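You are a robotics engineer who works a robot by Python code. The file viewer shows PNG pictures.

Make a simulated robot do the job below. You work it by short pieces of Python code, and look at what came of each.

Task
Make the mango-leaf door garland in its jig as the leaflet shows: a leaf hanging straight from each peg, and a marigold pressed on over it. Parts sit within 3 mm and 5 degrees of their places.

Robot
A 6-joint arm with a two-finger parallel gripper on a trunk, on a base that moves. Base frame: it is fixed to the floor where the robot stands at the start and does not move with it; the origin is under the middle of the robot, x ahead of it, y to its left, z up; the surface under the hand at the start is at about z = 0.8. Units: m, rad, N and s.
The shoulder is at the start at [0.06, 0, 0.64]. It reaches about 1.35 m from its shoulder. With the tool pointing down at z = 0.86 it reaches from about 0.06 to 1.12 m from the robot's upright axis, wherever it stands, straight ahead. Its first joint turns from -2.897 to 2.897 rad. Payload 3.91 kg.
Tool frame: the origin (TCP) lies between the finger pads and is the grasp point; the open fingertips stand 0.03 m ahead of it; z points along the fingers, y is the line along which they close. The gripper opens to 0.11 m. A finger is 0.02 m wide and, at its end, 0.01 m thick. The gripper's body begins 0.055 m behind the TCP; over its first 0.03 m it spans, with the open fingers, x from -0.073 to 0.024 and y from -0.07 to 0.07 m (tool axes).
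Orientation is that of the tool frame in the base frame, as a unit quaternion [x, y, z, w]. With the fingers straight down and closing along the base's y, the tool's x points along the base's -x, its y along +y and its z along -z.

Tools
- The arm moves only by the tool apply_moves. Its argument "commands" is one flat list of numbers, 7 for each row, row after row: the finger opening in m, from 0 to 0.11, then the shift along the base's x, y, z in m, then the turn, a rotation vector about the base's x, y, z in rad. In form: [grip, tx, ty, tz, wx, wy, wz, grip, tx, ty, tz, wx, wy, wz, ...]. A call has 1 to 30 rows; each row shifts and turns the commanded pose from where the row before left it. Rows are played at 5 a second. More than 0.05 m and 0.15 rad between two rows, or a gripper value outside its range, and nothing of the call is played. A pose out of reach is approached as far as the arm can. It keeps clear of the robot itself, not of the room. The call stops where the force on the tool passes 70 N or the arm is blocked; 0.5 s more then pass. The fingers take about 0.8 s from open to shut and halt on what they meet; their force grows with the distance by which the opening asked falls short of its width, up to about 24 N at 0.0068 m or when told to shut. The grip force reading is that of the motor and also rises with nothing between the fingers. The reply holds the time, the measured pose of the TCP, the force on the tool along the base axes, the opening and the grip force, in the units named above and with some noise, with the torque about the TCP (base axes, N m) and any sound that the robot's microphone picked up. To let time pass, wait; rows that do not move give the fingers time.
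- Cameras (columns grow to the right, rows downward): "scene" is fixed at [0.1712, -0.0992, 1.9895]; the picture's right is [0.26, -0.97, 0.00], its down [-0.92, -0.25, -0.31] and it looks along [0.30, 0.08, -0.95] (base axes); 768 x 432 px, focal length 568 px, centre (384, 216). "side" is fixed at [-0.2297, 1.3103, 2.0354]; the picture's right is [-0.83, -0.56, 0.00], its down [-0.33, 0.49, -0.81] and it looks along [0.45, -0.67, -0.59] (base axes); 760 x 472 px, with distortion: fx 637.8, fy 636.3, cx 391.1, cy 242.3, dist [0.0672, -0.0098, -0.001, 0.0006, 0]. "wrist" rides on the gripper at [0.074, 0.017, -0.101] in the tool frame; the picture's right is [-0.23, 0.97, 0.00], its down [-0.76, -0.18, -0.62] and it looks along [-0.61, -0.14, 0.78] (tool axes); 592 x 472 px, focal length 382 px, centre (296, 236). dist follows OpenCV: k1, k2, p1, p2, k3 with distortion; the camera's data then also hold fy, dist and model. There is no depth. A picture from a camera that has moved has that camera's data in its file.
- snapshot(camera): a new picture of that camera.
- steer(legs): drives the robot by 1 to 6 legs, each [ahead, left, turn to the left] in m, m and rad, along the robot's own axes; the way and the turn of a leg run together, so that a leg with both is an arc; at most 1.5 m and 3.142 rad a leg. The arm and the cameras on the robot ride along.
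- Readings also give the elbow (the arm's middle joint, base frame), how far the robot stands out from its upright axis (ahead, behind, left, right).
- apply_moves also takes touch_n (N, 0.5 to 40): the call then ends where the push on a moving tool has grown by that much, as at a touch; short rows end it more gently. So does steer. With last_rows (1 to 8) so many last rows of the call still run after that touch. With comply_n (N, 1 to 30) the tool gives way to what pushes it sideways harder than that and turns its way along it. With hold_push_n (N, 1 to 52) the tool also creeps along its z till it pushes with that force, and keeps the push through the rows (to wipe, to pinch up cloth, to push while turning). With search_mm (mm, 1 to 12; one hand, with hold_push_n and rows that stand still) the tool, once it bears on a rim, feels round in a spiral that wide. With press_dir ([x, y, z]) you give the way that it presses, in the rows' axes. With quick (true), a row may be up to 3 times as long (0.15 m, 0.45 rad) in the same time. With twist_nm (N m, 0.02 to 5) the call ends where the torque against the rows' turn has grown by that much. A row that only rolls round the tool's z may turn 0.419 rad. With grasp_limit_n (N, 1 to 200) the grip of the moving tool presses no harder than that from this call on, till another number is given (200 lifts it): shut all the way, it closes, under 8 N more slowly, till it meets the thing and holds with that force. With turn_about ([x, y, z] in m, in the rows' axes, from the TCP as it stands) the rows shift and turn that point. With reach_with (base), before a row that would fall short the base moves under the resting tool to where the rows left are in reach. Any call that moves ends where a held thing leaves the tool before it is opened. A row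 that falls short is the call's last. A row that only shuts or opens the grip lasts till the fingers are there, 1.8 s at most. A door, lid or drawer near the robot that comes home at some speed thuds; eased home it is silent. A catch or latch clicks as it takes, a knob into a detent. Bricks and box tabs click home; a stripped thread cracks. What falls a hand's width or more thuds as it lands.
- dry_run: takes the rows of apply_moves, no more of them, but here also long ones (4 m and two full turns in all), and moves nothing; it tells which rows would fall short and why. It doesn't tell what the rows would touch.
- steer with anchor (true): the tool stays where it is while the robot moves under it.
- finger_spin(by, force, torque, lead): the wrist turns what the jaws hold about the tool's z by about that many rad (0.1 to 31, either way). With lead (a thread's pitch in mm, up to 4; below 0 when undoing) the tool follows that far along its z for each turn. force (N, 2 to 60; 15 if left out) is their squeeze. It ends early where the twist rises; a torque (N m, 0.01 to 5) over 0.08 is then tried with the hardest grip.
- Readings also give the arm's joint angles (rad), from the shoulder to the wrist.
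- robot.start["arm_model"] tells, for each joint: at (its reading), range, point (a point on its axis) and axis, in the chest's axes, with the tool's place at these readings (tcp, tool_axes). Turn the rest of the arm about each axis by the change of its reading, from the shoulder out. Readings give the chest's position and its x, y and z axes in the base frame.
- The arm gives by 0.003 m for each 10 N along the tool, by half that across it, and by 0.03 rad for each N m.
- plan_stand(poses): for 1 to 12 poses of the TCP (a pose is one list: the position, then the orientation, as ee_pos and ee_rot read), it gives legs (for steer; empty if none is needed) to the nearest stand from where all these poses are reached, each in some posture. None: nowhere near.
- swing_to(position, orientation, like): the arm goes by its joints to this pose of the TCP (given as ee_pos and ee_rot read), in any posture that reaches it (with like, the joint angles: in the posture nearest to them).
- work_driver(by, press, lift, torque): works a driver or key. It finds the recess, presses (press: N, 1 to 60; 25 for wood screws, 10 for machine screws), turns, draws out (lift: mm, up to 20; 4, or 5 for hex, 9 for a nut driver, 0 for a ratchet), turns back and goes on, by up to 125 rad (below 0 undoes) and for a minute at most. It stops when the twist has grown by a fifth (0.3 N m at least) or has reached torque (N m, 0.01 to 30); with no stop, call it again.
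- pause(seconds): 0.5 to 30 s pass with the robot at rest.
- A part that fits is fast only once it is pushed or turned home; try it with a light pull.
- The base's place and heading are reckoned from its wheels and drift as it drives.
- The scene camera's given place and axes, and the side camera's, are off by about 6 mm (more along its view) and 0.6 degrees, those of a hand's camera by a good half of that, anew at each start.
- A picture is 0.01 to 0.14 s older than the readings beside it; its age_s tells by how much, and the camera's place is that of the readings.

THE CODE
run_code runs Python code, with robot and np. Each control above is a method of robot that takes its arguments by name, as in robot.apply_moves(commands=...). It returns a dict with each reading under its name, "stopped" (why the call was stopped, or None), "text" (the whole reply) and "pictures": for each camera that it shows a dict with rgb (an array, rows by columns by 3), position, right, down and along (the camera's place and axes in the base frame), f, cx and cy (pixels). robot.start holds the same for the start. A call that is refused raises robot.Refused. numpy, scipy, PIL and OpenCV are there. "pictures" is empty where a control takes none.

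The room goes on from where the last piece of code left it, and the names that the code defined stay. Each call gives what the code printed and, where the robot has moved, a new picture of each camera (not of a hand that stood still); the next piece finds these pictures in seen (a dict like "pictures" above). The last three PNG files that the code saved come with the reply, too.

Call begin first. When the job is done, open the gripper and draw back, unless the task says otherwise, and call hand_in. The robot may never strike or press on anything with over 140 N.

Request:
begin()

```text
The code runs in /workdir/runs/start0.
t: 0.0
ee_pos: [0.623, 0.1762, 1.1077]
ee_rot: [0.0, 1.0, 0.0, -0.001]
wrist_force: [-0.4, -0.7, -0.7]
moment: [0.01, -0.03, 0.0]
opening: 0.11
grasp_force: 0.1
joint angles: [-0.304, -0.007, 0.0, 1.511, 0.0, 1.635, 0.304]
elbow: [0.099, 0.0117, 1.2316]
robot x, y, heading: [0.0012, 0.0039, -0.003]
stands out: [0.742, 0.305, 0.305, 0.305]
chest position: [0.0614, 0.0004, 0.6389]
chest axes: [[1.0, 0.0, -0.0029], [0.0, 1.0, -0.0006], [0.0029, 0.0006, 1.0]]
at 0 s; pictures: scene, wrist, side
```

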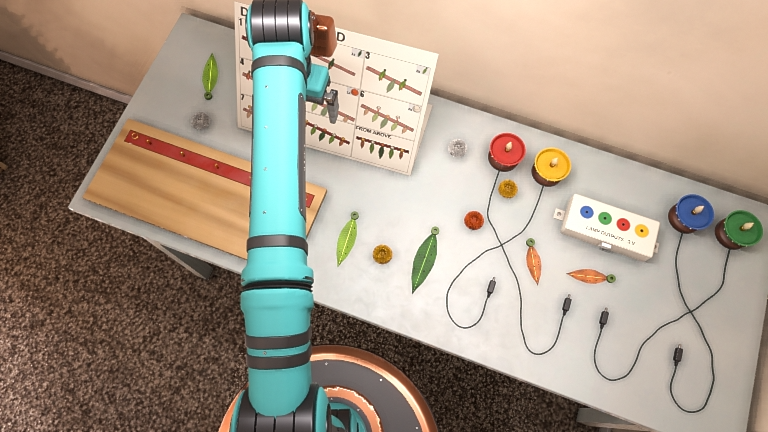

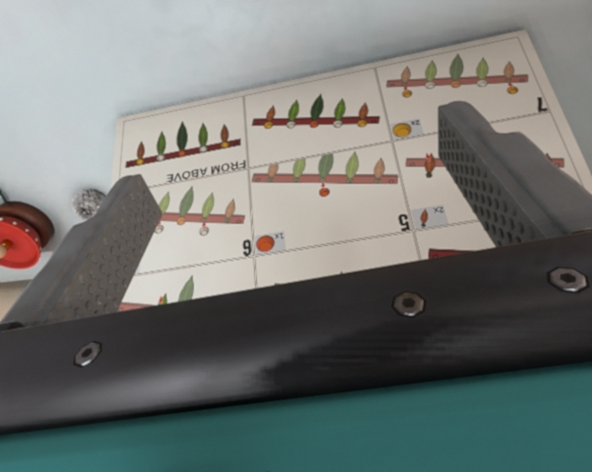

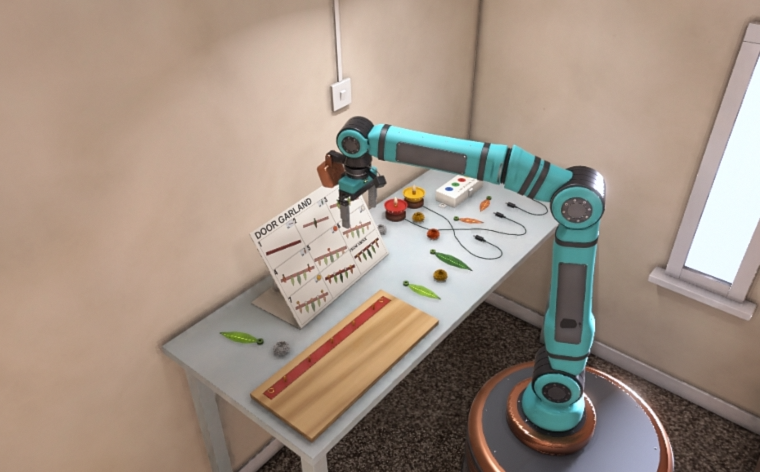

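```python
import numpy as np, cv2
from PIL import Image
print(robot.start.keys())
print(robot.start['arm_model'])
for k,p in robot.start['pictures'].items():
    print(k,{a:b for a,b in p.items() if a!='rgb'})
def sv(name,img,box=None,s=2):
    im=Image.fromarray(img)
    if box: im=im.crop(box)
    im=im.resize((int(im.width*s),int(im.height*s)),Image.BICUBIC); im.save(name)
P=robot.start['pictures']
sv('a.png',P['scene']['rgb'],(60,0,450,300),3.5)
sv('b.png',P['scene']['rgb'],(300,100,690,330),3.5)
sv('c.png',P['side']['rgb'],(200,160,560,450),3.5)
```

```text
dict_keys(['stopped', 'text', 't', 'ee_pos', 'ee_rot', 'wrist_force', 'moment', 'opening', 'grasp_force', 'joint angles', 'elbow', 'robot x, y, heading', 'stands out', 'chest position', 'chest axes', 'pictures', 'arm_model'])
{'at': [-0.30351, -0.00681, 0.0, 1.51111, -0.0007, 1.63537, 0.30334], 'range': [[-2.86234, 2.86234], [-1.46608, 2.05949], [0.0, 0.0], [0.03491, 2.56563], [-2.86234, 2.86234], [-2.00713, 2.00713], [-3.00197, 3.00197]], 'point': [[-0.0014, -0.0003, -0.1493], [-0.0018, -0.0004, 0.0007], [-0.0035, -0.0009, 0.1785], [0.0367, 0.0119, 0.5939], [0.2003, 0.0631, 0.6522], [0.5546, 0.174, 0.678], [0.5549, 0.1741, 0.608]], 'axis': [[0.0029, 0.0006, -1.0], [-0.2988, 0.9543, -0.0003], [0.0, 0.0, 0.0], [-0.2988, 0.9543, -0.0003], [0.952, 0.2981, 0.0694], [-0.2988, 0.9543, -0.0009], [0.0048, 0.0006, -1.0]], 'slides': [False, False, False, False, False, False, False], 'tcp': [0.5556, 0.1742, 0.473], 'tool_axes': [[-1.0, 0.0, -0.0048], [0.0, 1.0, 0.0006], [0.0048, 0.0006, -1.0]]}
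scene {'position': array([ 0.1712, -0.0992,  1.9895]), 'right': array([ 0.2618, -0.9651,  0.    ]), 'down': array([-0.9162, -0.2485, -0.3143]), 'along': array([ 0.3033,  0.0823, -0.9493]), 'f': 567.7, 'cx': 384.0, 'cy': 216.0, 'age_s': 0.093}
wrist {'position': array([0.5485, 0.192 , 1.2082]), 'right': array([ 0.2265,  0.9741, -0.001 ]), 'down': array([ 0.762 , -0.1765,  0.623 ]), 'along': array([ 0.6067, -0.1418, -0.7821]), 'f': 381.5, 'cx': 296.0, 'cy': 236.0, 'age_s': 0.078}
side {'position': array([-0.2297,  1.3103,  2.0354]), 'right': array([-0.8309, -0.5564,  0.    ]), 'down': array([-0.3277,  0.4894, -0.8081]), 'along': array([ 0.4497, -0.6715, -0.589 ]), 'f': 637.8, 'cx': 391.1, 'cy': 242.3, 'fy': 636.3, 'dist': array([ 0.0672, -0.0098, -0.001 ,  0.0006,  0.    ]), 'model': 'radial', 'age_s': 0.08}
at 0 s; pictures: a.png, b.png, c.png
```

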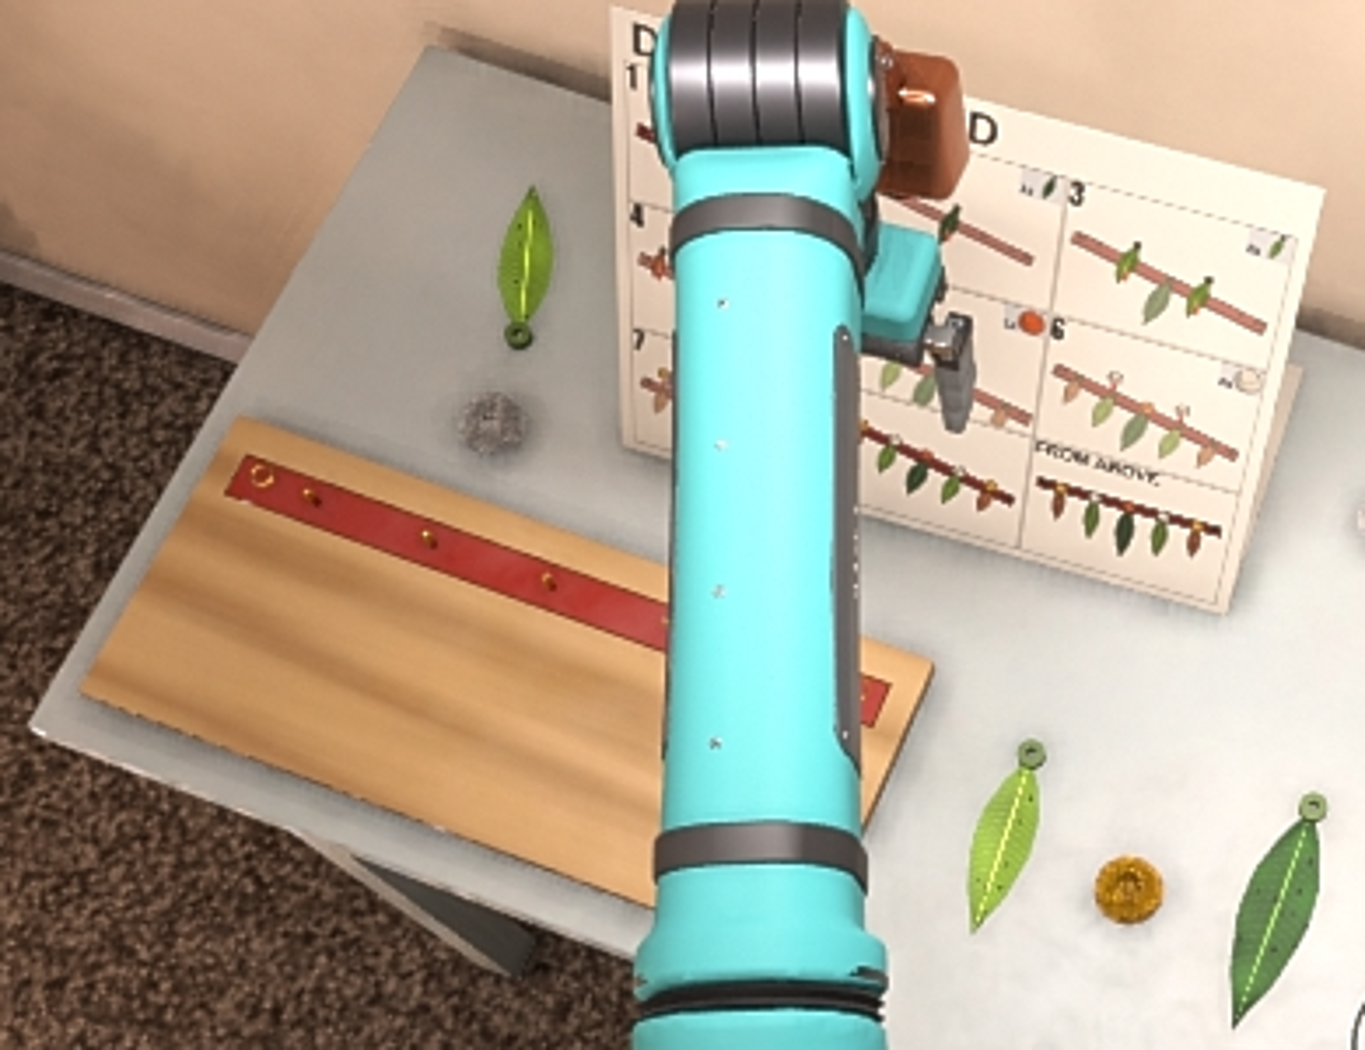

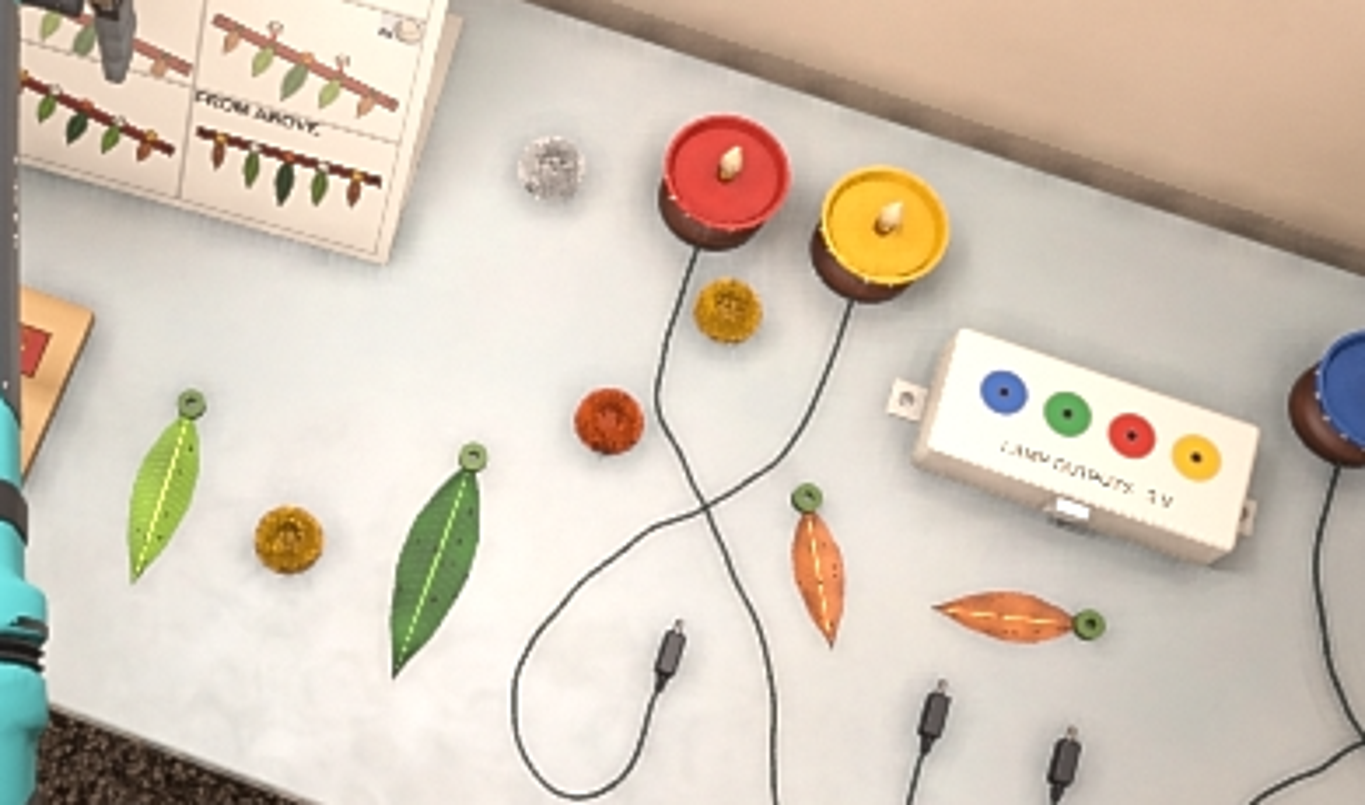

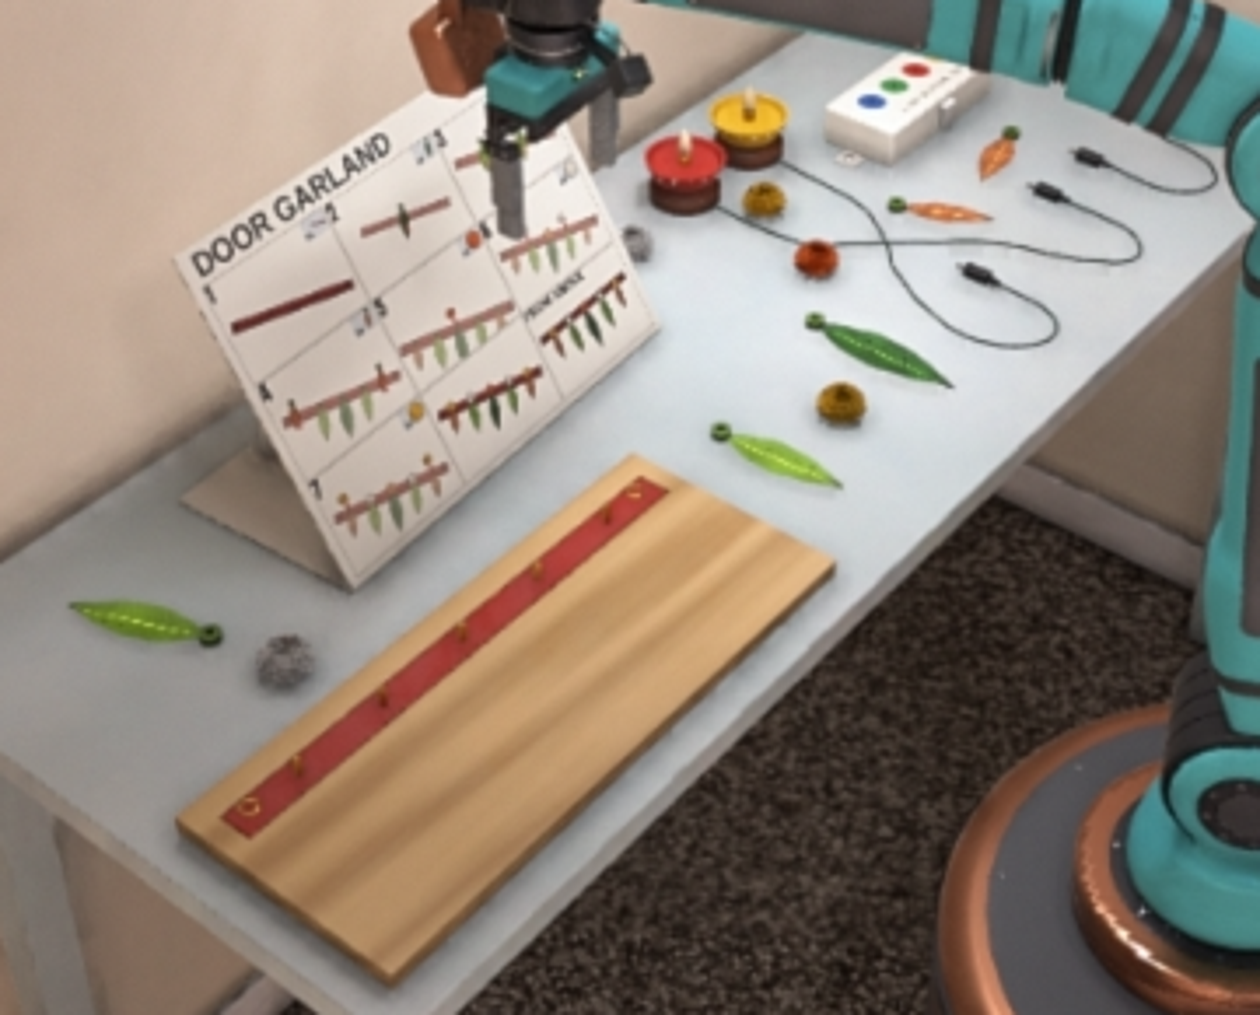

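```python
from scipy.spatial.transform import Rotation as Rot
def ray(p,u,v):
    if 'dist' in p:
        K=np.array([[p['f'],0,p['cx']],[0,p['fy'],p['cy']],[0,0,1]])
        x,y=cv2.undistortPoints(np.array([[[u,v]]],float),K,np.array(p['dist']))[0,0]
    else:
        x=(u-p['cx'])/p['f']; y=(v-p['cy'])/p['f']
    d=p['along']+x*p['right']+y*p['down']
    return np.array(p['position'],float),d/np.linalg.norm(d)
def onz(p,u,v,z):
    o,d=ray(p,u,v); return o+d*(z-o[2])/d[2]
def proj(p,X):
    X=np.asarray(X,float)-p['position']
    x=X@p['right']/(X@p['along']); y=X@p['down']/(X@p['along'])
    if 'dist' in p:
        k1,k2,p1,p2,k3=p['dist']; r2=x*x+y*y; k=1+k1*r2+k2*r2*r2+k3*r2**3
        x,y=x*k+2*p1*x*y+p2*(r2+2*x*x), y*k+p1*(r2+2*y*y)+2*p2*x*y
        return np.array([p['cx']+p['f']*x,p['cy']+p['fy']*y])
    return np.array([p['cx']+p['f']*x,p['cy']+p['f']*y])
def tri(rays):
    A=np.zeros((3,3));b=np.zeros(3)
    for o,d in rays:
        M=np.eye(3)-np.outer(d,d);A+=M;b+=M@o
    X=np.linalg.solve(A,b)
    return X,[float(np.linalg.norm((np.eye(3)-np.outer(d,d))@(X-o))) for o,d in rays]
np.set_printoptions(precision=4,suppress=True)
S=P['scene'];D=P['side']
a=lambda x,y:(60+x/3.5,y/3.5)
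b=lambda x,y:(300+x/3.5,100+y/3.5)
c=lambda x,y:(200+x/3.5,160+y/3.5)
pts={'leafL ring':(a(518,335),c(210,634)),'leafL tip':(a(532,185),c(68,606)),'white1':(a(492,424),c(285,660)),
'peg1':(a(310,495),c(296,764)),'peg2':(a(428,538),c(383,696)),'peg3':(a(548,580),c(461,630)),
'jig fl':(a(240,418),c(177,822)),'jig nl':(a(80,690),c(393,975)),'jig fr':(a(935,662),c(634,455)),
'lg ring':(b(192,404),c(720,432)),'lg tip':(b(133,582),c(843,487)),'y1':(b(289,540),c(841,402)),
'dg ring':(b(472,457),c(815,321)),'dg tip':(b(395,678),c(953,387)),'orange':(b(609,421),c(816,259)),'y2':(b(728,311),c(764,199)),
'o1 ring':(b(806,498),c(897,205)),'o1 tip':(b(832,647),c(992,217)),'o2 ring':(b(1088,624),c(1011,133)),'o2 tip':(b(933,607),c(983,181)),
'white2':(b(551,168),c(636,243)),'leaflet tl':(a(611,7),c(174,257)),'leaflet bl':(a(622,447),c(352,588)),'leaflet br':(a(1226,610),c(660,328)),
'lampR':(b(732,150),c(685,133)),'lampY':(b(893,204),c(750,90))}
for k,(s,d) in pts.items():
    X,e=tri([ray(S,*s),ray(D,*d)]);print(k,X,np.round(e,4),onz(S,*s,0.8))
print(onz(S,*a(1324,188),1.0))
```

```text
leafL ring [0.7362 0.4848 0.8104] [0.0084 0.0084] [0.7321 0.4859 0.8   ]
leafL tip [0.8523 0.52   0.8056] [0.0086 0.0086] [0.846  0.5186 0.8   ]
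white1 [0.6676 0.4759 0.8138] [0.0086 0.0086] [0.6644 0.4787 0.8   ]
peg1 [0.5801 0.5606 0.8332] [0.0075 0.0075] [0.584  0.5757 0.8   ]
peg2 [0.5716 0.4763 0.8327] [0.0073 0.0073] [0.5753 0.4891 0.8   ]
peg3 [0.5649 0.3922 0.8333] [0.0081 0.0081] [0.5678 0.4029 0.8   ]
jig fl [0.625  0.6357 0.8172] [0.0068 0.0068] [0.6245 0.6428 0.8   ]
jig nl [0.4189 0.6528 0.8218] [0.0055 0.0055] [0.4181 0.6641 0.8   ]
jig fr [0.5795 0.1416 0.8222] [0.0079 0.0079] [0.5791 0.1436 0.8   ]
lg ring [0.5406 0.0672 0.8135] [0.009 0.009] [0.5357 0.0664 0.8   ]
lg tip [0.4201 0.0696 0.8135] [0.0072 0.0072] [0.4158 0.0694 0.8   ]
y1 [ 0.4696 -0.0149  0.8236] [0.0092 0.0092] [ 0.4664 -0.0159  0.8   ]
dg ring [ 0.5519 -0.1097  0.8169] [0.0092 0.0092] [ 0.548  -0.1123  0.8   ]
dg tip [ 0.4056 -0.0979  0.8146] [0.0082 0.0082] [ 0.4004 -0.1001  0.8   ]
orange [ 0.5955 -0.1857  0.8234] [0.01 0.01] [ 0.5935 -0.1899  0.8   ]
y2 [ 0.687  -0.2422  0.8245] [0.0111 0.0111] [ 0.6859 -0.2477  0.8   ]
o1 ring [ 0.5798 -0.313   0.8195] [0.0098 0.0098] [ 0.5764 -0.3187  0.8   ]
o1 tip [ 0.4926 -0.3443  0.8211] [0.0102 0.0102] [ 0.4881 -0.3512  0.8   ]
o2 ring [ 0.546  -0.4895  0.8221] [0.01 0.01] [ 0.5429 -0.499   0.8   ]
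o2 tip [ 0.532  -0.3995  0.8184] [0.0089 0.0089] [ 0.5286 -0.4062  0.8   ]
white2 [ 0.7524 -0.1135  0.8224] [0.0085 0.0085] [ 0.7543 -0.1159  0.8   ]
leaflet tl [0.8261 0.3833 1.0669] [0.0093 0.0093] [1.0013 0.5164 0.8   ]
leaflet bl [0.6758 0.388  0.8129] [0.0097 0.0097] [0.671  0.3891 0.8   ]
leaflet br [ 0.666  -0.0259  0.8132] [0.0083 0.0083] [ 0.6627 -0.0274  0.8   ]
lampR [ 0.7637 -0.2166  0.8865] [0.0101 0.0101] [ 0.7982 -0.228   0.8   ]
lampY [ 0.7532 -0.3177  0.8878] [0.0102 0.0102] [ 0.7876 -0.337   0.8   ]
[ 0.8508 -0.0289  1.    ]
at 0 s; pictures: none, as the robot has not moved
```

```python
last={'r':robot.start}
def st(r,pr=True):
    last['r']=r
    if pr:
        R=Rot.from_quat(r['ee_rot']).as_matrix()
        print('t',r['t'],'pos',np.array(r['ee_pos']),'x',R[:,0],'z',R[:,2],'F',r['wrist_force'],'M',r['moment'],'op',r['opening'],'gf',r['grasp_force'],'stop',r['stopped'])
    return r
def cur():
    r=last['r'];return np.array(r['ee_pos'],float),Rot.from_quat(r['ee_rot'])
R0=Rot.from_quat([0,1,0,0])
def ori(yaw=0,tilt=0,roll=0):
    # yaw about base z (deg); tilt>0: fingers point ahead (away from camera side)
    return Rot.from_euler('z',yaw,degrees=True)*Rot.from_euler('y',-tilt,degrees=True)*Rot.from_euler('x',roll,degrees=True)*R0
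G={'g':0.11}
def rows_to(pos,R=None,g=None,step=0.035,astep=0.12,frm=None):
    p0,Rc=frm if frm is not None else cur()
    if g is None:g=G['g']
    d=np.array(pos,float)-p0
    w=np.zeros(3) if R is None else (R*Rc.inv()).as_rotvec()
    n=max(1,int(np.ceil(np.linalg.norm(d)/step)),int(np.ceil(np.linalg.norm(w)/astep)))
    return [[g,*(d/n),*(w/n)] for i in range(n)]
def play(rows,pr=True,**kw):
    r=None
    for i in range(0,len(rows),30):
        ch=rows[i:i+30]
        r=robot.apply_moves(commands=[float(x) for row in ch for x in row],**kw)
        G['g']=ch[-1][0]
        st(r,pr and (i+30>=len(rows) or r['stopped']))
        if r['stopped']:break
    return r
def go(pos,R=None,g=None,step=0.035,astep=0.12,hold=1,pr=True,**kw):
    rows=rows_to(pos,R,g,step,astep)
    rows+= [[rows[-1][0],0,0,0,0,0,0]]*hold
    return play(rows,pr,**kw)
r=go([0.50,0.16,1.13],ori(0,33))
print(r['text'])
w=robot.snapshot(camera='wrist')
print(w.keys())
W=w['pictures']['wrist']
sv('a.png',W['rgb'][::-1,::-1],None,2.5)
```

```text
t 2.2 pos [0.4976 0.1587 1.1323] x [-0.8398  0.0058 -0.5429] z [ 0.5429 -0.0017 -0.8398] F [0.2, 0.1, -0.3] M [-0.02, -0.01, -0.01] op 0.11 gf 0.1 stop None
t: 2.2
ee_pos: [0.4976, 0.1587, 1.1323]
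ee_rot: [0.003, 0.959, 0.0, 0.283]
wrist_force: [0.2, 0.1, -0.3]
moment: [-0.02, -0.01, -0.01]
opening: 0.11
grasp_force: 0.1
joint angles: [-0.454, -0.384, 0.0, 1.859, -0.264, 1.148, 0.501]
elbow: [-0.0994, -0.0756, 1.2078]
joints allow a turn about the tool's z of: [2.443, -3.491]
robot x, y, heading: [0.0012, 0.0039, -0.003]
stands out: [0.569, 0.305, 0.305, 0.305]
chest position: [0.0609, -0.0009, 0.6396]
chest axes: [[1.0, 0.0, -0.0012], [0.0, 1.0, -0.0001], [0.0012, 0.0001, 1.0]]
dict_keys(['stopped', 'text', 'taken', 'pictures'])
at 2 s; pictures: scene, wrist, side, a.png
```

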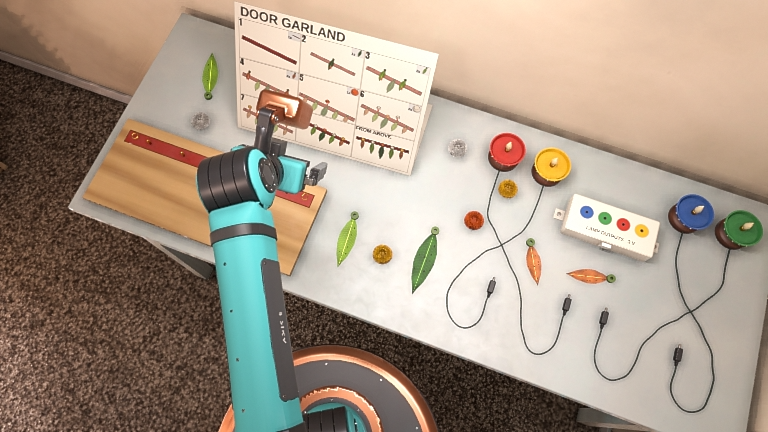

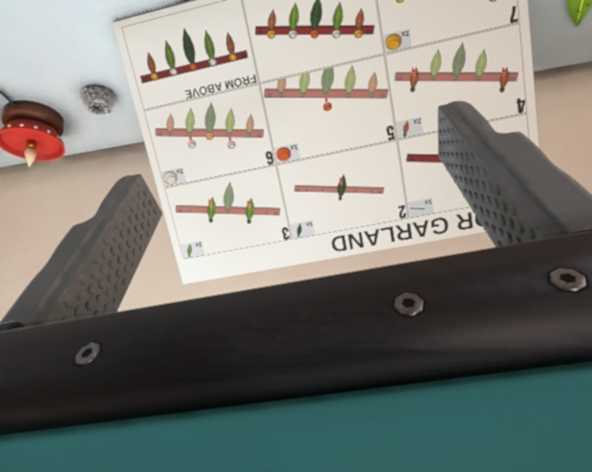

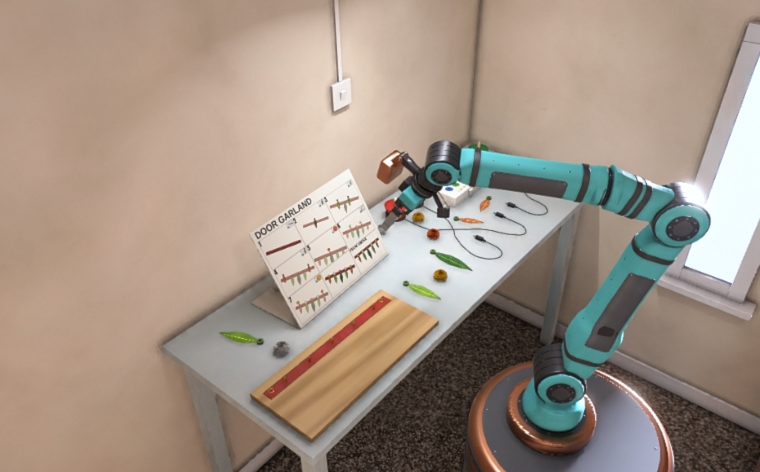

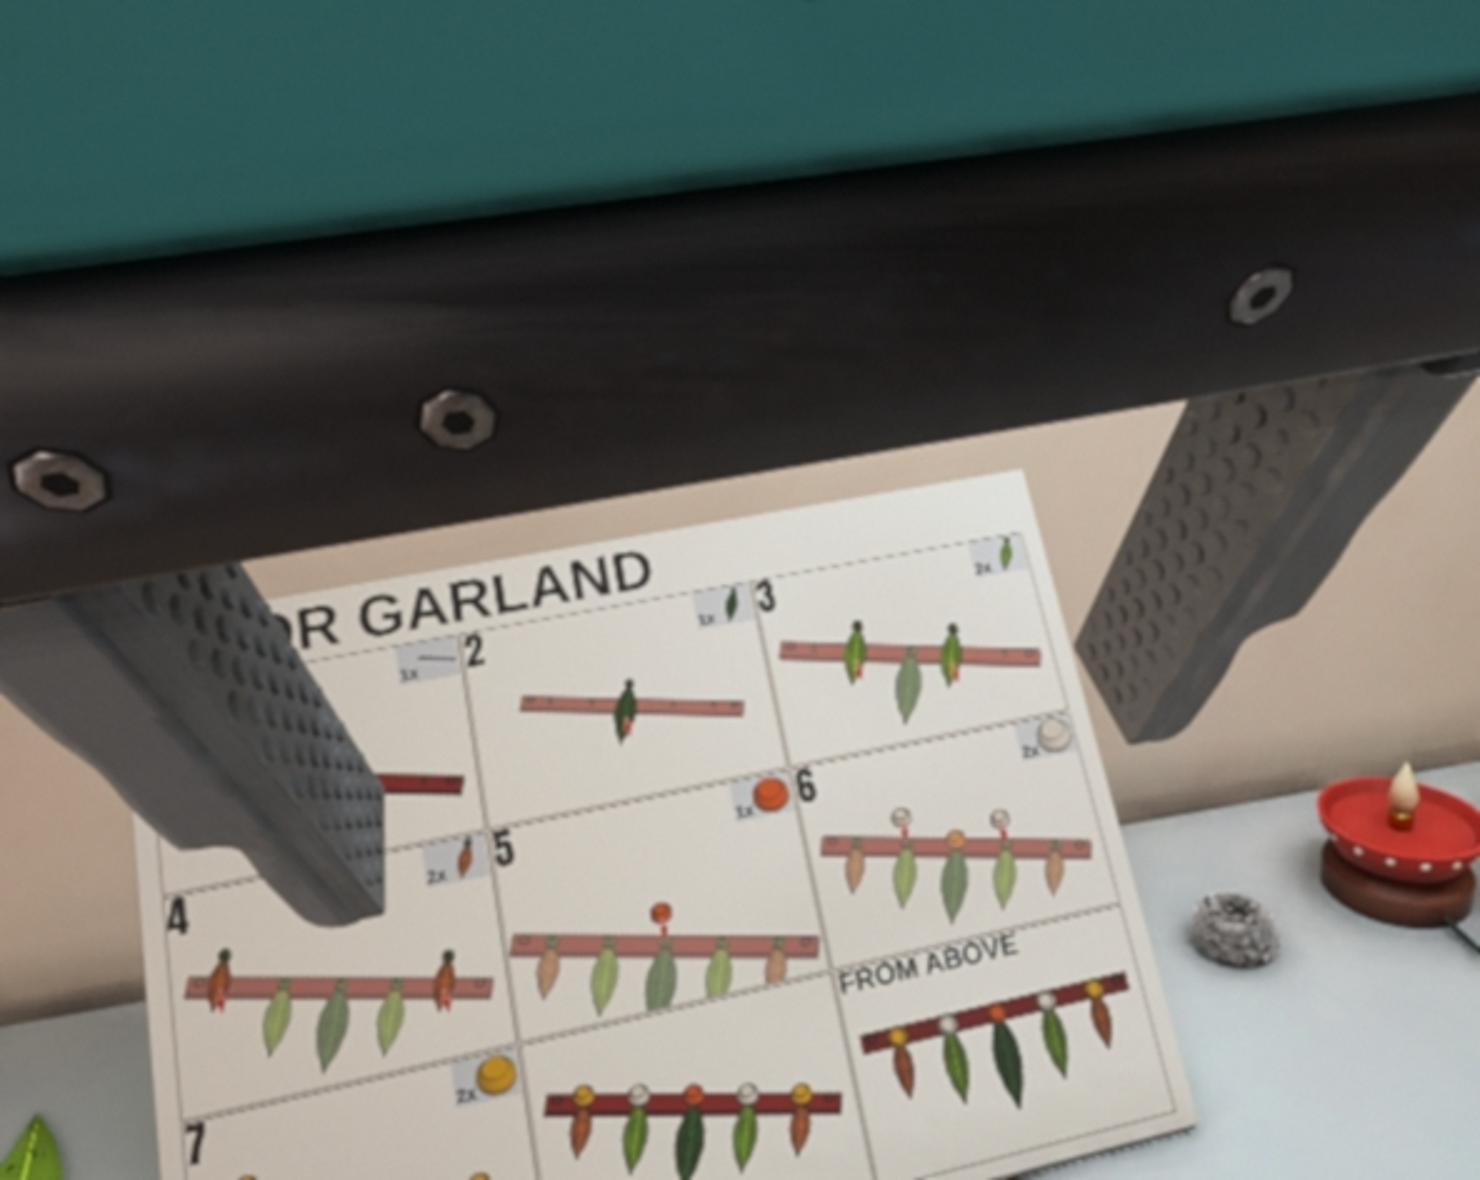

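```python
views=[]
def snap(tag='',cam='wrist',show=None,s=2.5):
    w=robot.snapshot(camera=cam)['pictures'][cam]
    w=dict(w); w['tag']=tag; w['tcp']=cur(); w['op']=last['r']['opening']
    views.append(w)
    if show: sv(show,w['rgb'],None,s)
    return w
print(tri([ray(S,322,35),ray(D,325,170)]))
r=go([0.50,0.12,1.04],ori(0,10),hold=2)
w=snap('leaflet2',show='a.png')
r=go([0.56,0.22,0.92],ori(0,-15),hold=2)
w=snap('jig1',show='b.png')
r=go([0.57,0.40,0.92],ori(0,-15),hold=2)
w=snap('jig2',show='c.png')
```

```text
(array([0.7346, 0.1637, 1.1762]), [0.01746194260151259, 0.01746194260151294])
t 3.6 pos [0.4989 0.1206 1.0405] x [-0.9841 -0.0074 -0.1773] z [ 0.1773  0.0067 -0.9841] F [1.2, 0.2, -0.7] M [0.04, -0.01, 0.0] op 0.11 gf 0.0 stop None
t 5.2 pos [0.5605 0.2196 0.9186] x [-0.9662 -0.0029  0.2577] z [-0.2577 -0.0084 -0.9662] F [0.6, 0.4, -0.6] M [0.03, 0.01, 0.0] op 0.11 gf 0.1 stop None
t 7.6 pos [0.5706 0.4022 0.9192] x [-0.9651  0.004   0.2618] z [-0.2618  0.0005 -0.9651] F [0.0, 0.0, -0.3] M [-0.02, 0.01, 0.03] op 0.11 gf 0.1 stop None
at 8 s; pictures: scene, wrist, side, a.png, b.png, c.png
```

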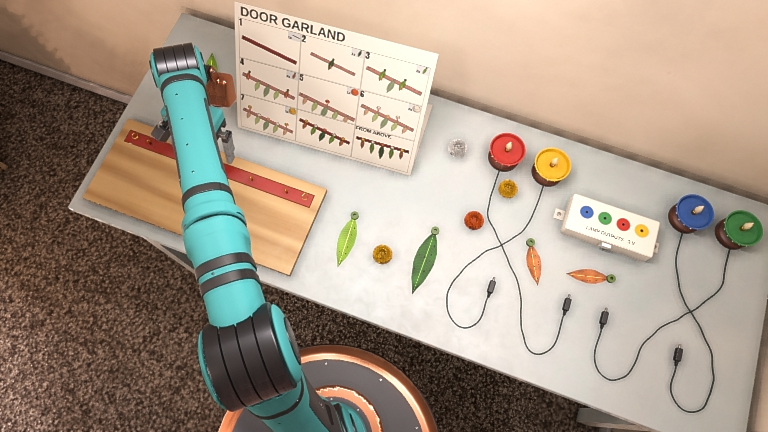

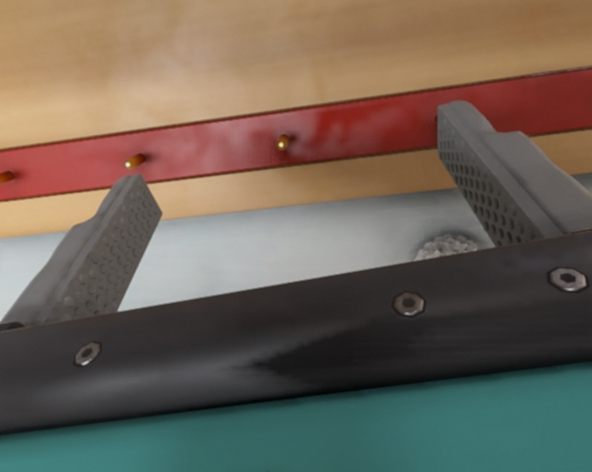

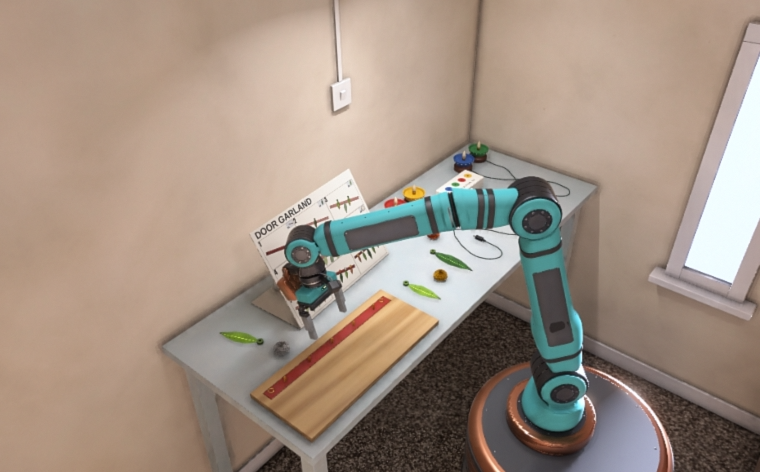

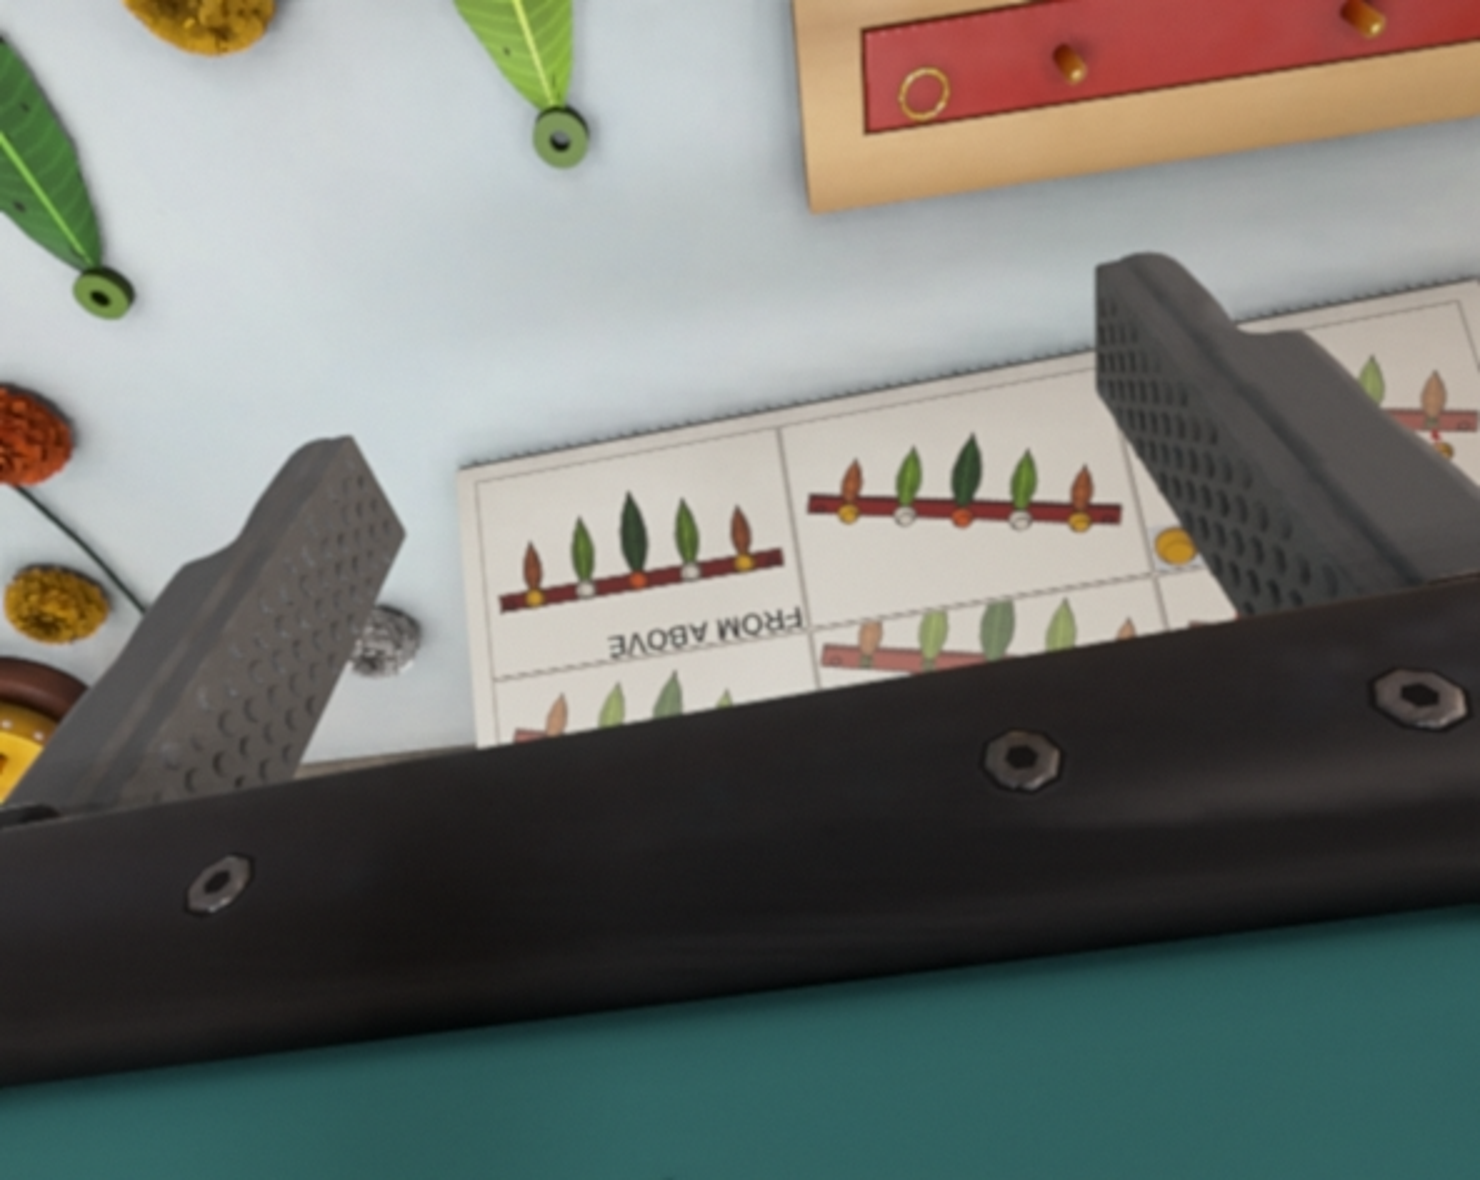

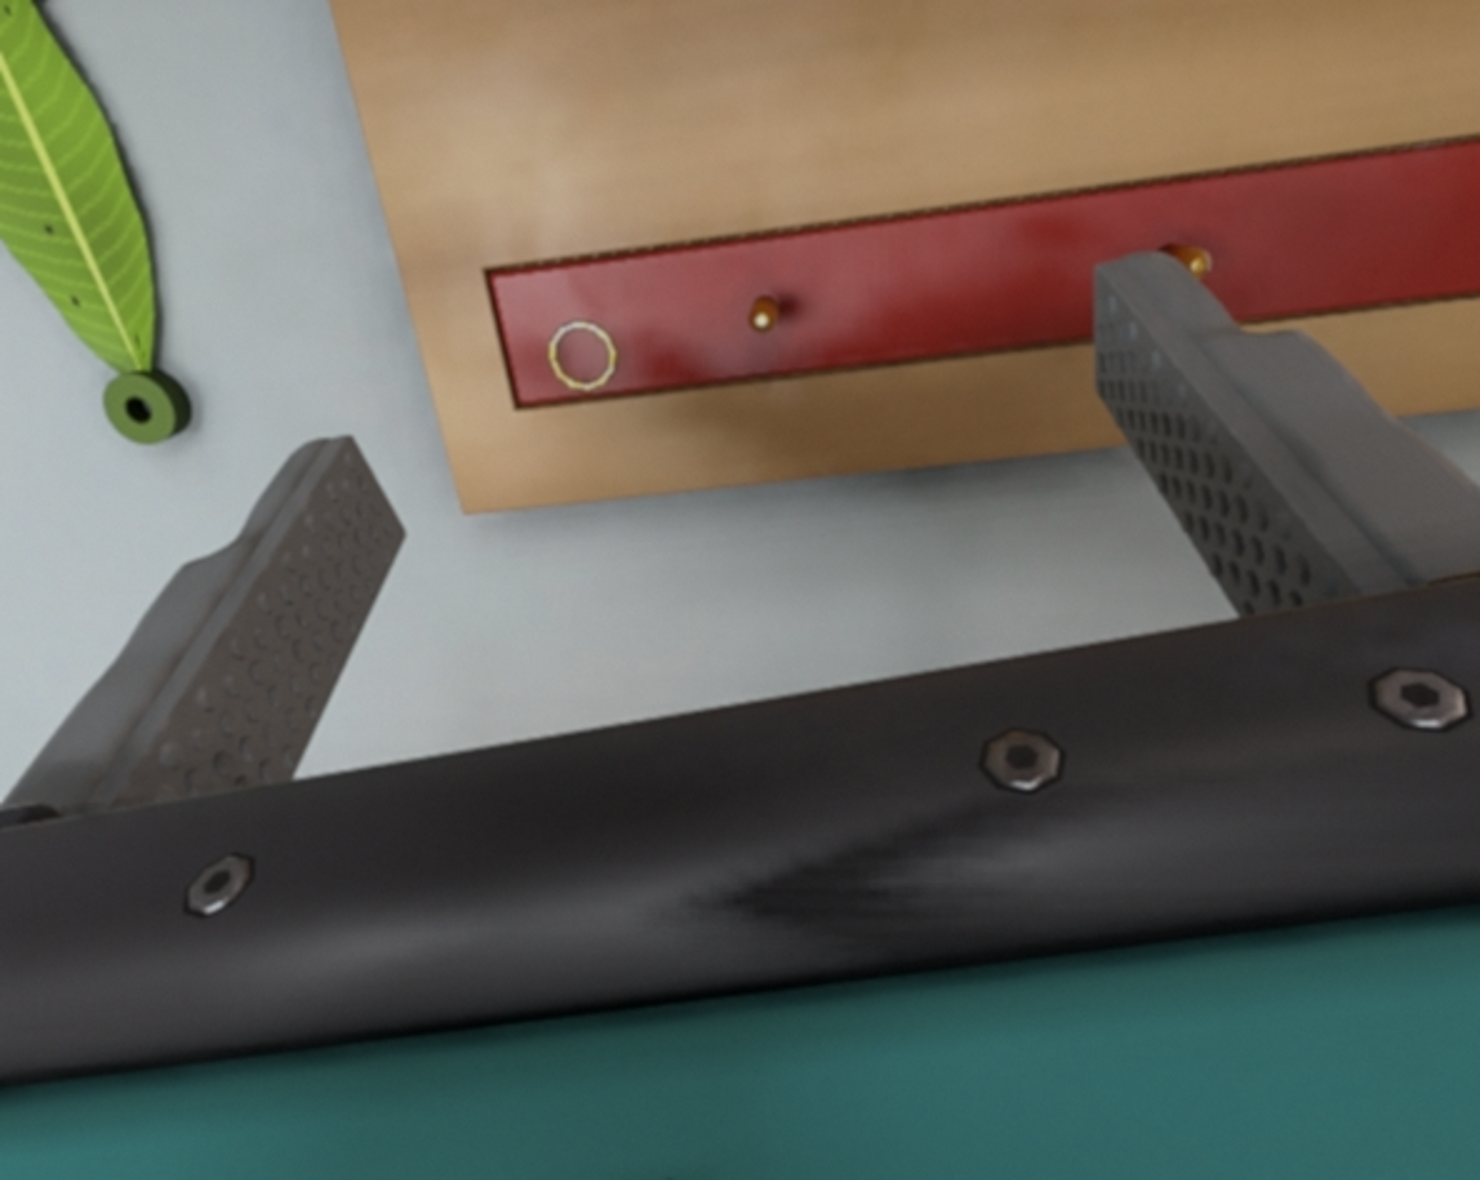

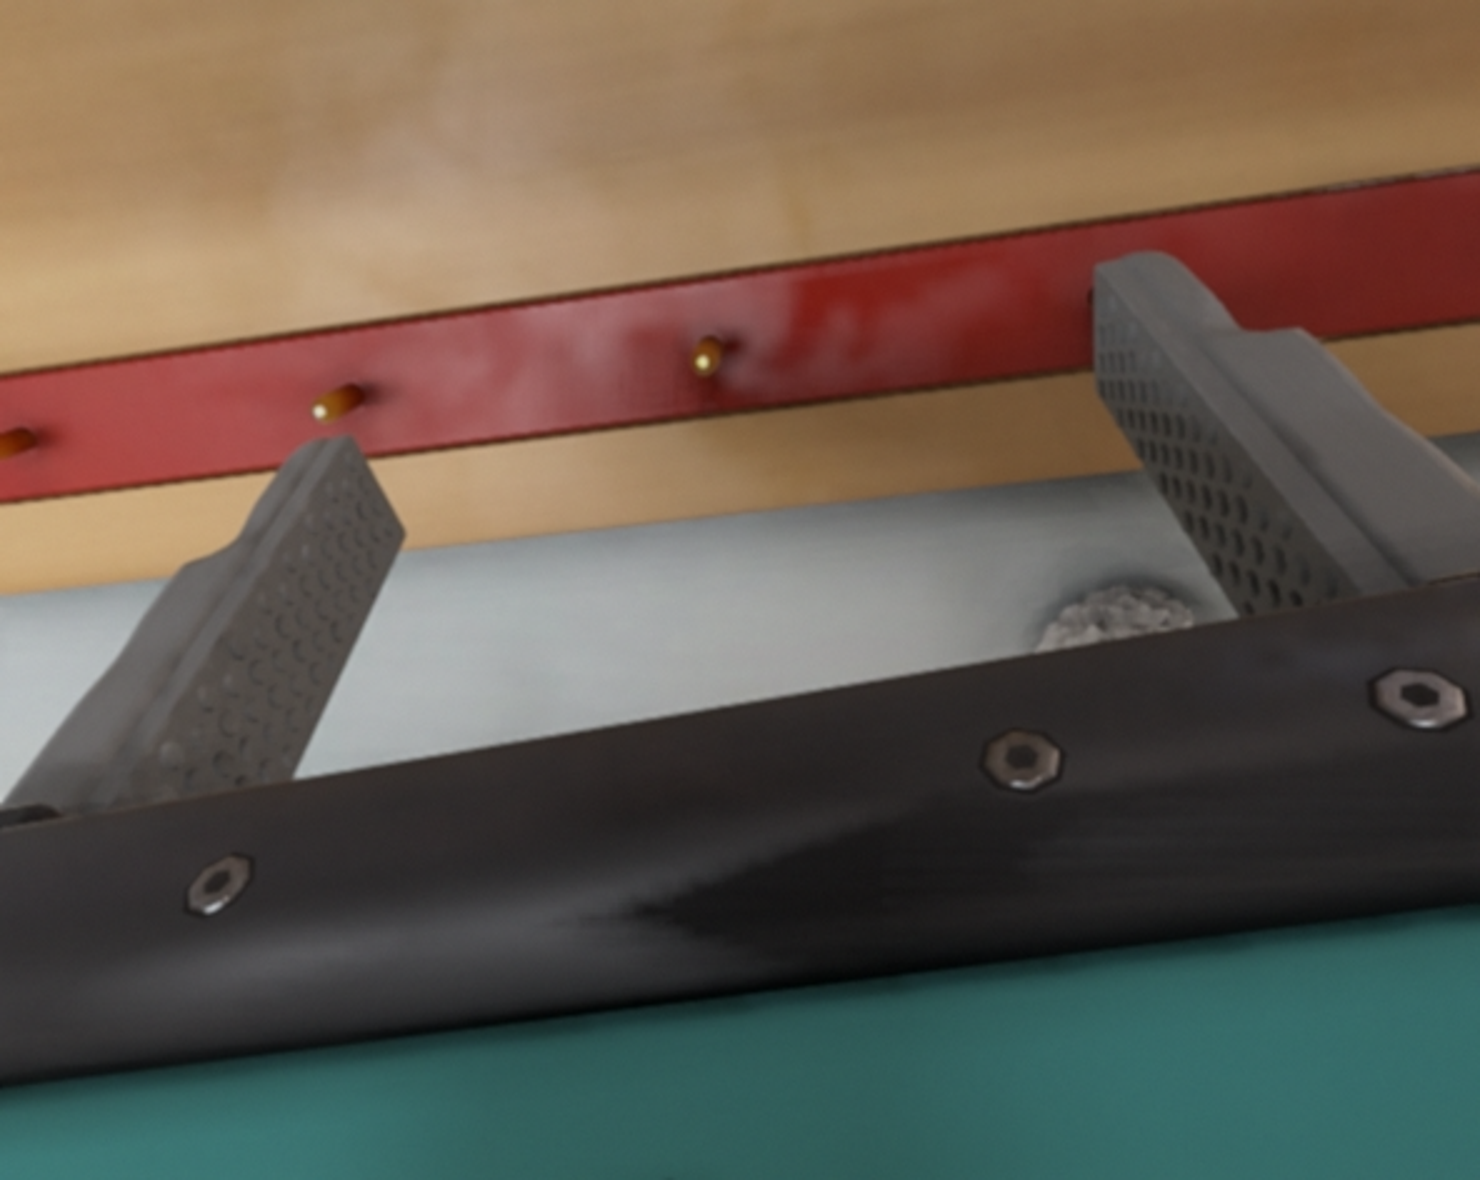

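```python
r=go([0.52,0.14,0.95],ori(0,0),hold=2)
cal=[]
C=np.array([0.535,0.125])
for yaw,z,tl in [(0,0.93,0),(-45,0.94,0),(-90,0.95,0),(-135,0.93,0),(-60,0.90,-8),(0,0.89,0),(45,0.94,0),(90,0.95,0),(135,0.93,0),(170,0.92,0)]:
    R=ori(yaw,tl); xt=R.as_matrix()[:2,0]
    p=C+0.03*xt
    r=go([p[0],p[1],z],R,hold=4,astep=0.14)
    w=snap('cal'); cal.append(w)
    print(w['position'],r['joint angles'])
def mosaic(name,imgs,cols,s=1):
    h,wd=imgs[0].shape[:2]; rows=(len(imgs)+cols-1)//cols
    M=np.zeros((rows*h,cols*wd,3),np.uint8)
    for i,im in enumerate(imgs): M[(i//cols)*h:(i//cols+1)*h,(i%cols)*wd:(i%cols+1)*wd]=im
    sv(name,M,None,s)
mosaic('a.png',[w['rgb'][:330] for w in cal],3)
```

```text
t 10.2 pos [0.5214 0.1372 0.9502] x [-1.    -0.002 -0.   ] z [-0.     0.004 -1.   ] F [0.8, 0.0, 0.2] M [0.01, 0.01, 0.01] op 0.11 gf 0.1 stop None
t 11.3 pos [0.5046 0.1259 0.9302] x [-1.    -0.002 -0.004] z [ 0.004 -0.004 -1.   ] F [0.2, -0.5, -0.4] M [-0.01, 0.01, -0.01] op 0.11 gf 0.0 stop None
[0.4304 0.1426 1.0307] [-0.279, -0.216, 0.0, 2.04, -0.005, 1.314, 0.278]
t 13.4 pos [0.513  0.1465 0.9406] x [-0.7049  0.7093  0.0037] z [-0.0037  0.0015 -1.    ] F [0.5, 1.1, 0.4] M [0.03, 0.01, 0.02] op 0.11 gf 0.1 stop None
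[0.4734 0.2104 1.0401] [-0.312, -0.194, 0.0, 2.002, 0.0, 1.333, 1.1]
t 15.5 pos [0.537  0.1544 0.9495] x [ 0.      1.     -0.0028] z [ 0.     -0.0028 -1.    ] F [-0.3, -0.2, 1.1] M [0.0, 0.04, 0.04] op 0.11 gf 0.0 stop None
[0.5537 0.2267 1.0494] [-0.314, -0.155, 0.0, 1.95, -0.002, 1.344, 1.885]
t 17.6 pos [0.5554 0.1464 0.9301] x [ 0.7081  0.7061 -0.0026] z [-0.0011 -0.0026 -1.    ] F [-0.4, -0.1, -0.1] M [0.03, 0.0, 0.01] op 0.11 gf 0.0 stop None
[0.6211 0.1848 1.0303] [-0.288, -0.124, 0.0, 1.955, -0.003, 1.307, 2.648]
t 20.5 pos [0.52   0.1506 0.9003] x [-0.4958  0.8558  0.1474] z [-0.0737  0.1277 -0.9891] F [0.5, 0.4, -1.2] M [0.02, 0.02, 0.02] op 0.11 gf 0.1 stop None
[0.506  0.2088 1.0101] [-0.257, -0.155, 0.0, 2.046, 0.147, 1.29, 1.258]
t 23.0 pos [0.5036 0.1241 0.8908] x [-1.     0.004 -0.006] z [ 0.006  0.002 -1.   ] F [-0.4, -0.2, -0.3] M [0.0, 0.0, 0.04] op 0.11 gf 0.1 stop None
[0.4308 0.1415 0.9895] [-0.272, -0.204, 0.0, 2.105, 0.0, 1.236, 0.276]
t 25.1 pos [0.5134 0.1025 0.94  ] x [-0.7049 -0.7093 -0.0015] z [-0.0015  0.0037 -1.    ] F [0.7, -0.3, 0.1] M [0.0, 0.01, -0.04] op 0.11 gf 0.1 stop None
[0.4501 0.0624 1.0387] [-0.223, -0.211, 0.0, 2.019, 0.002, 1.332, -0.564]
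t 27.2 pos [0.5353 0.0962 0.9499] x [ 0.0028 -1.      0.0028] z [-0.0028 -0.0028 -1.    ] F [-0.3, 0.2, 1.0] M [-0.01, -0.01, 0.01] op 0.11 gf 0.0 stop None
[0.5195 0.0225 1.0495] [-0.202, -0.18, 0.0, 1.97, -0.003, 1.349, -1.37]
t 29.3 pos [0.5572 0.1041 0.9291] x [ 0.7049 -0.7093 -0.006 ] z [-0.0014  0.0071 -1.    ] F [-0.5, -0.4, 0.4] M [0.01, 0.0, 0.01] op 0.11 gf 0.0 stop None
[0.5962 0.0389 1.0287] [-0.206, -0.138, 0.0, 1.97, 0.007, 1.307, -2.15]
t 31.2 pos [0.5645 0.1201 0.9209] x [ 0.9849 -0.1734 -0.0023] z [-0.0016  0.0042 -1.    ] F [0.0, 0.2, 0.8] M [0.01, -0.03, -0.02] op 0.11 gf 0.1 stop None
[0.6342 0.0898 1.0195] [-0.234, -0.117, 0.0, 1.967, 0.002, 1.288, -2.735]
at 31 s; pictures: scene, wrist, side, a.png
```

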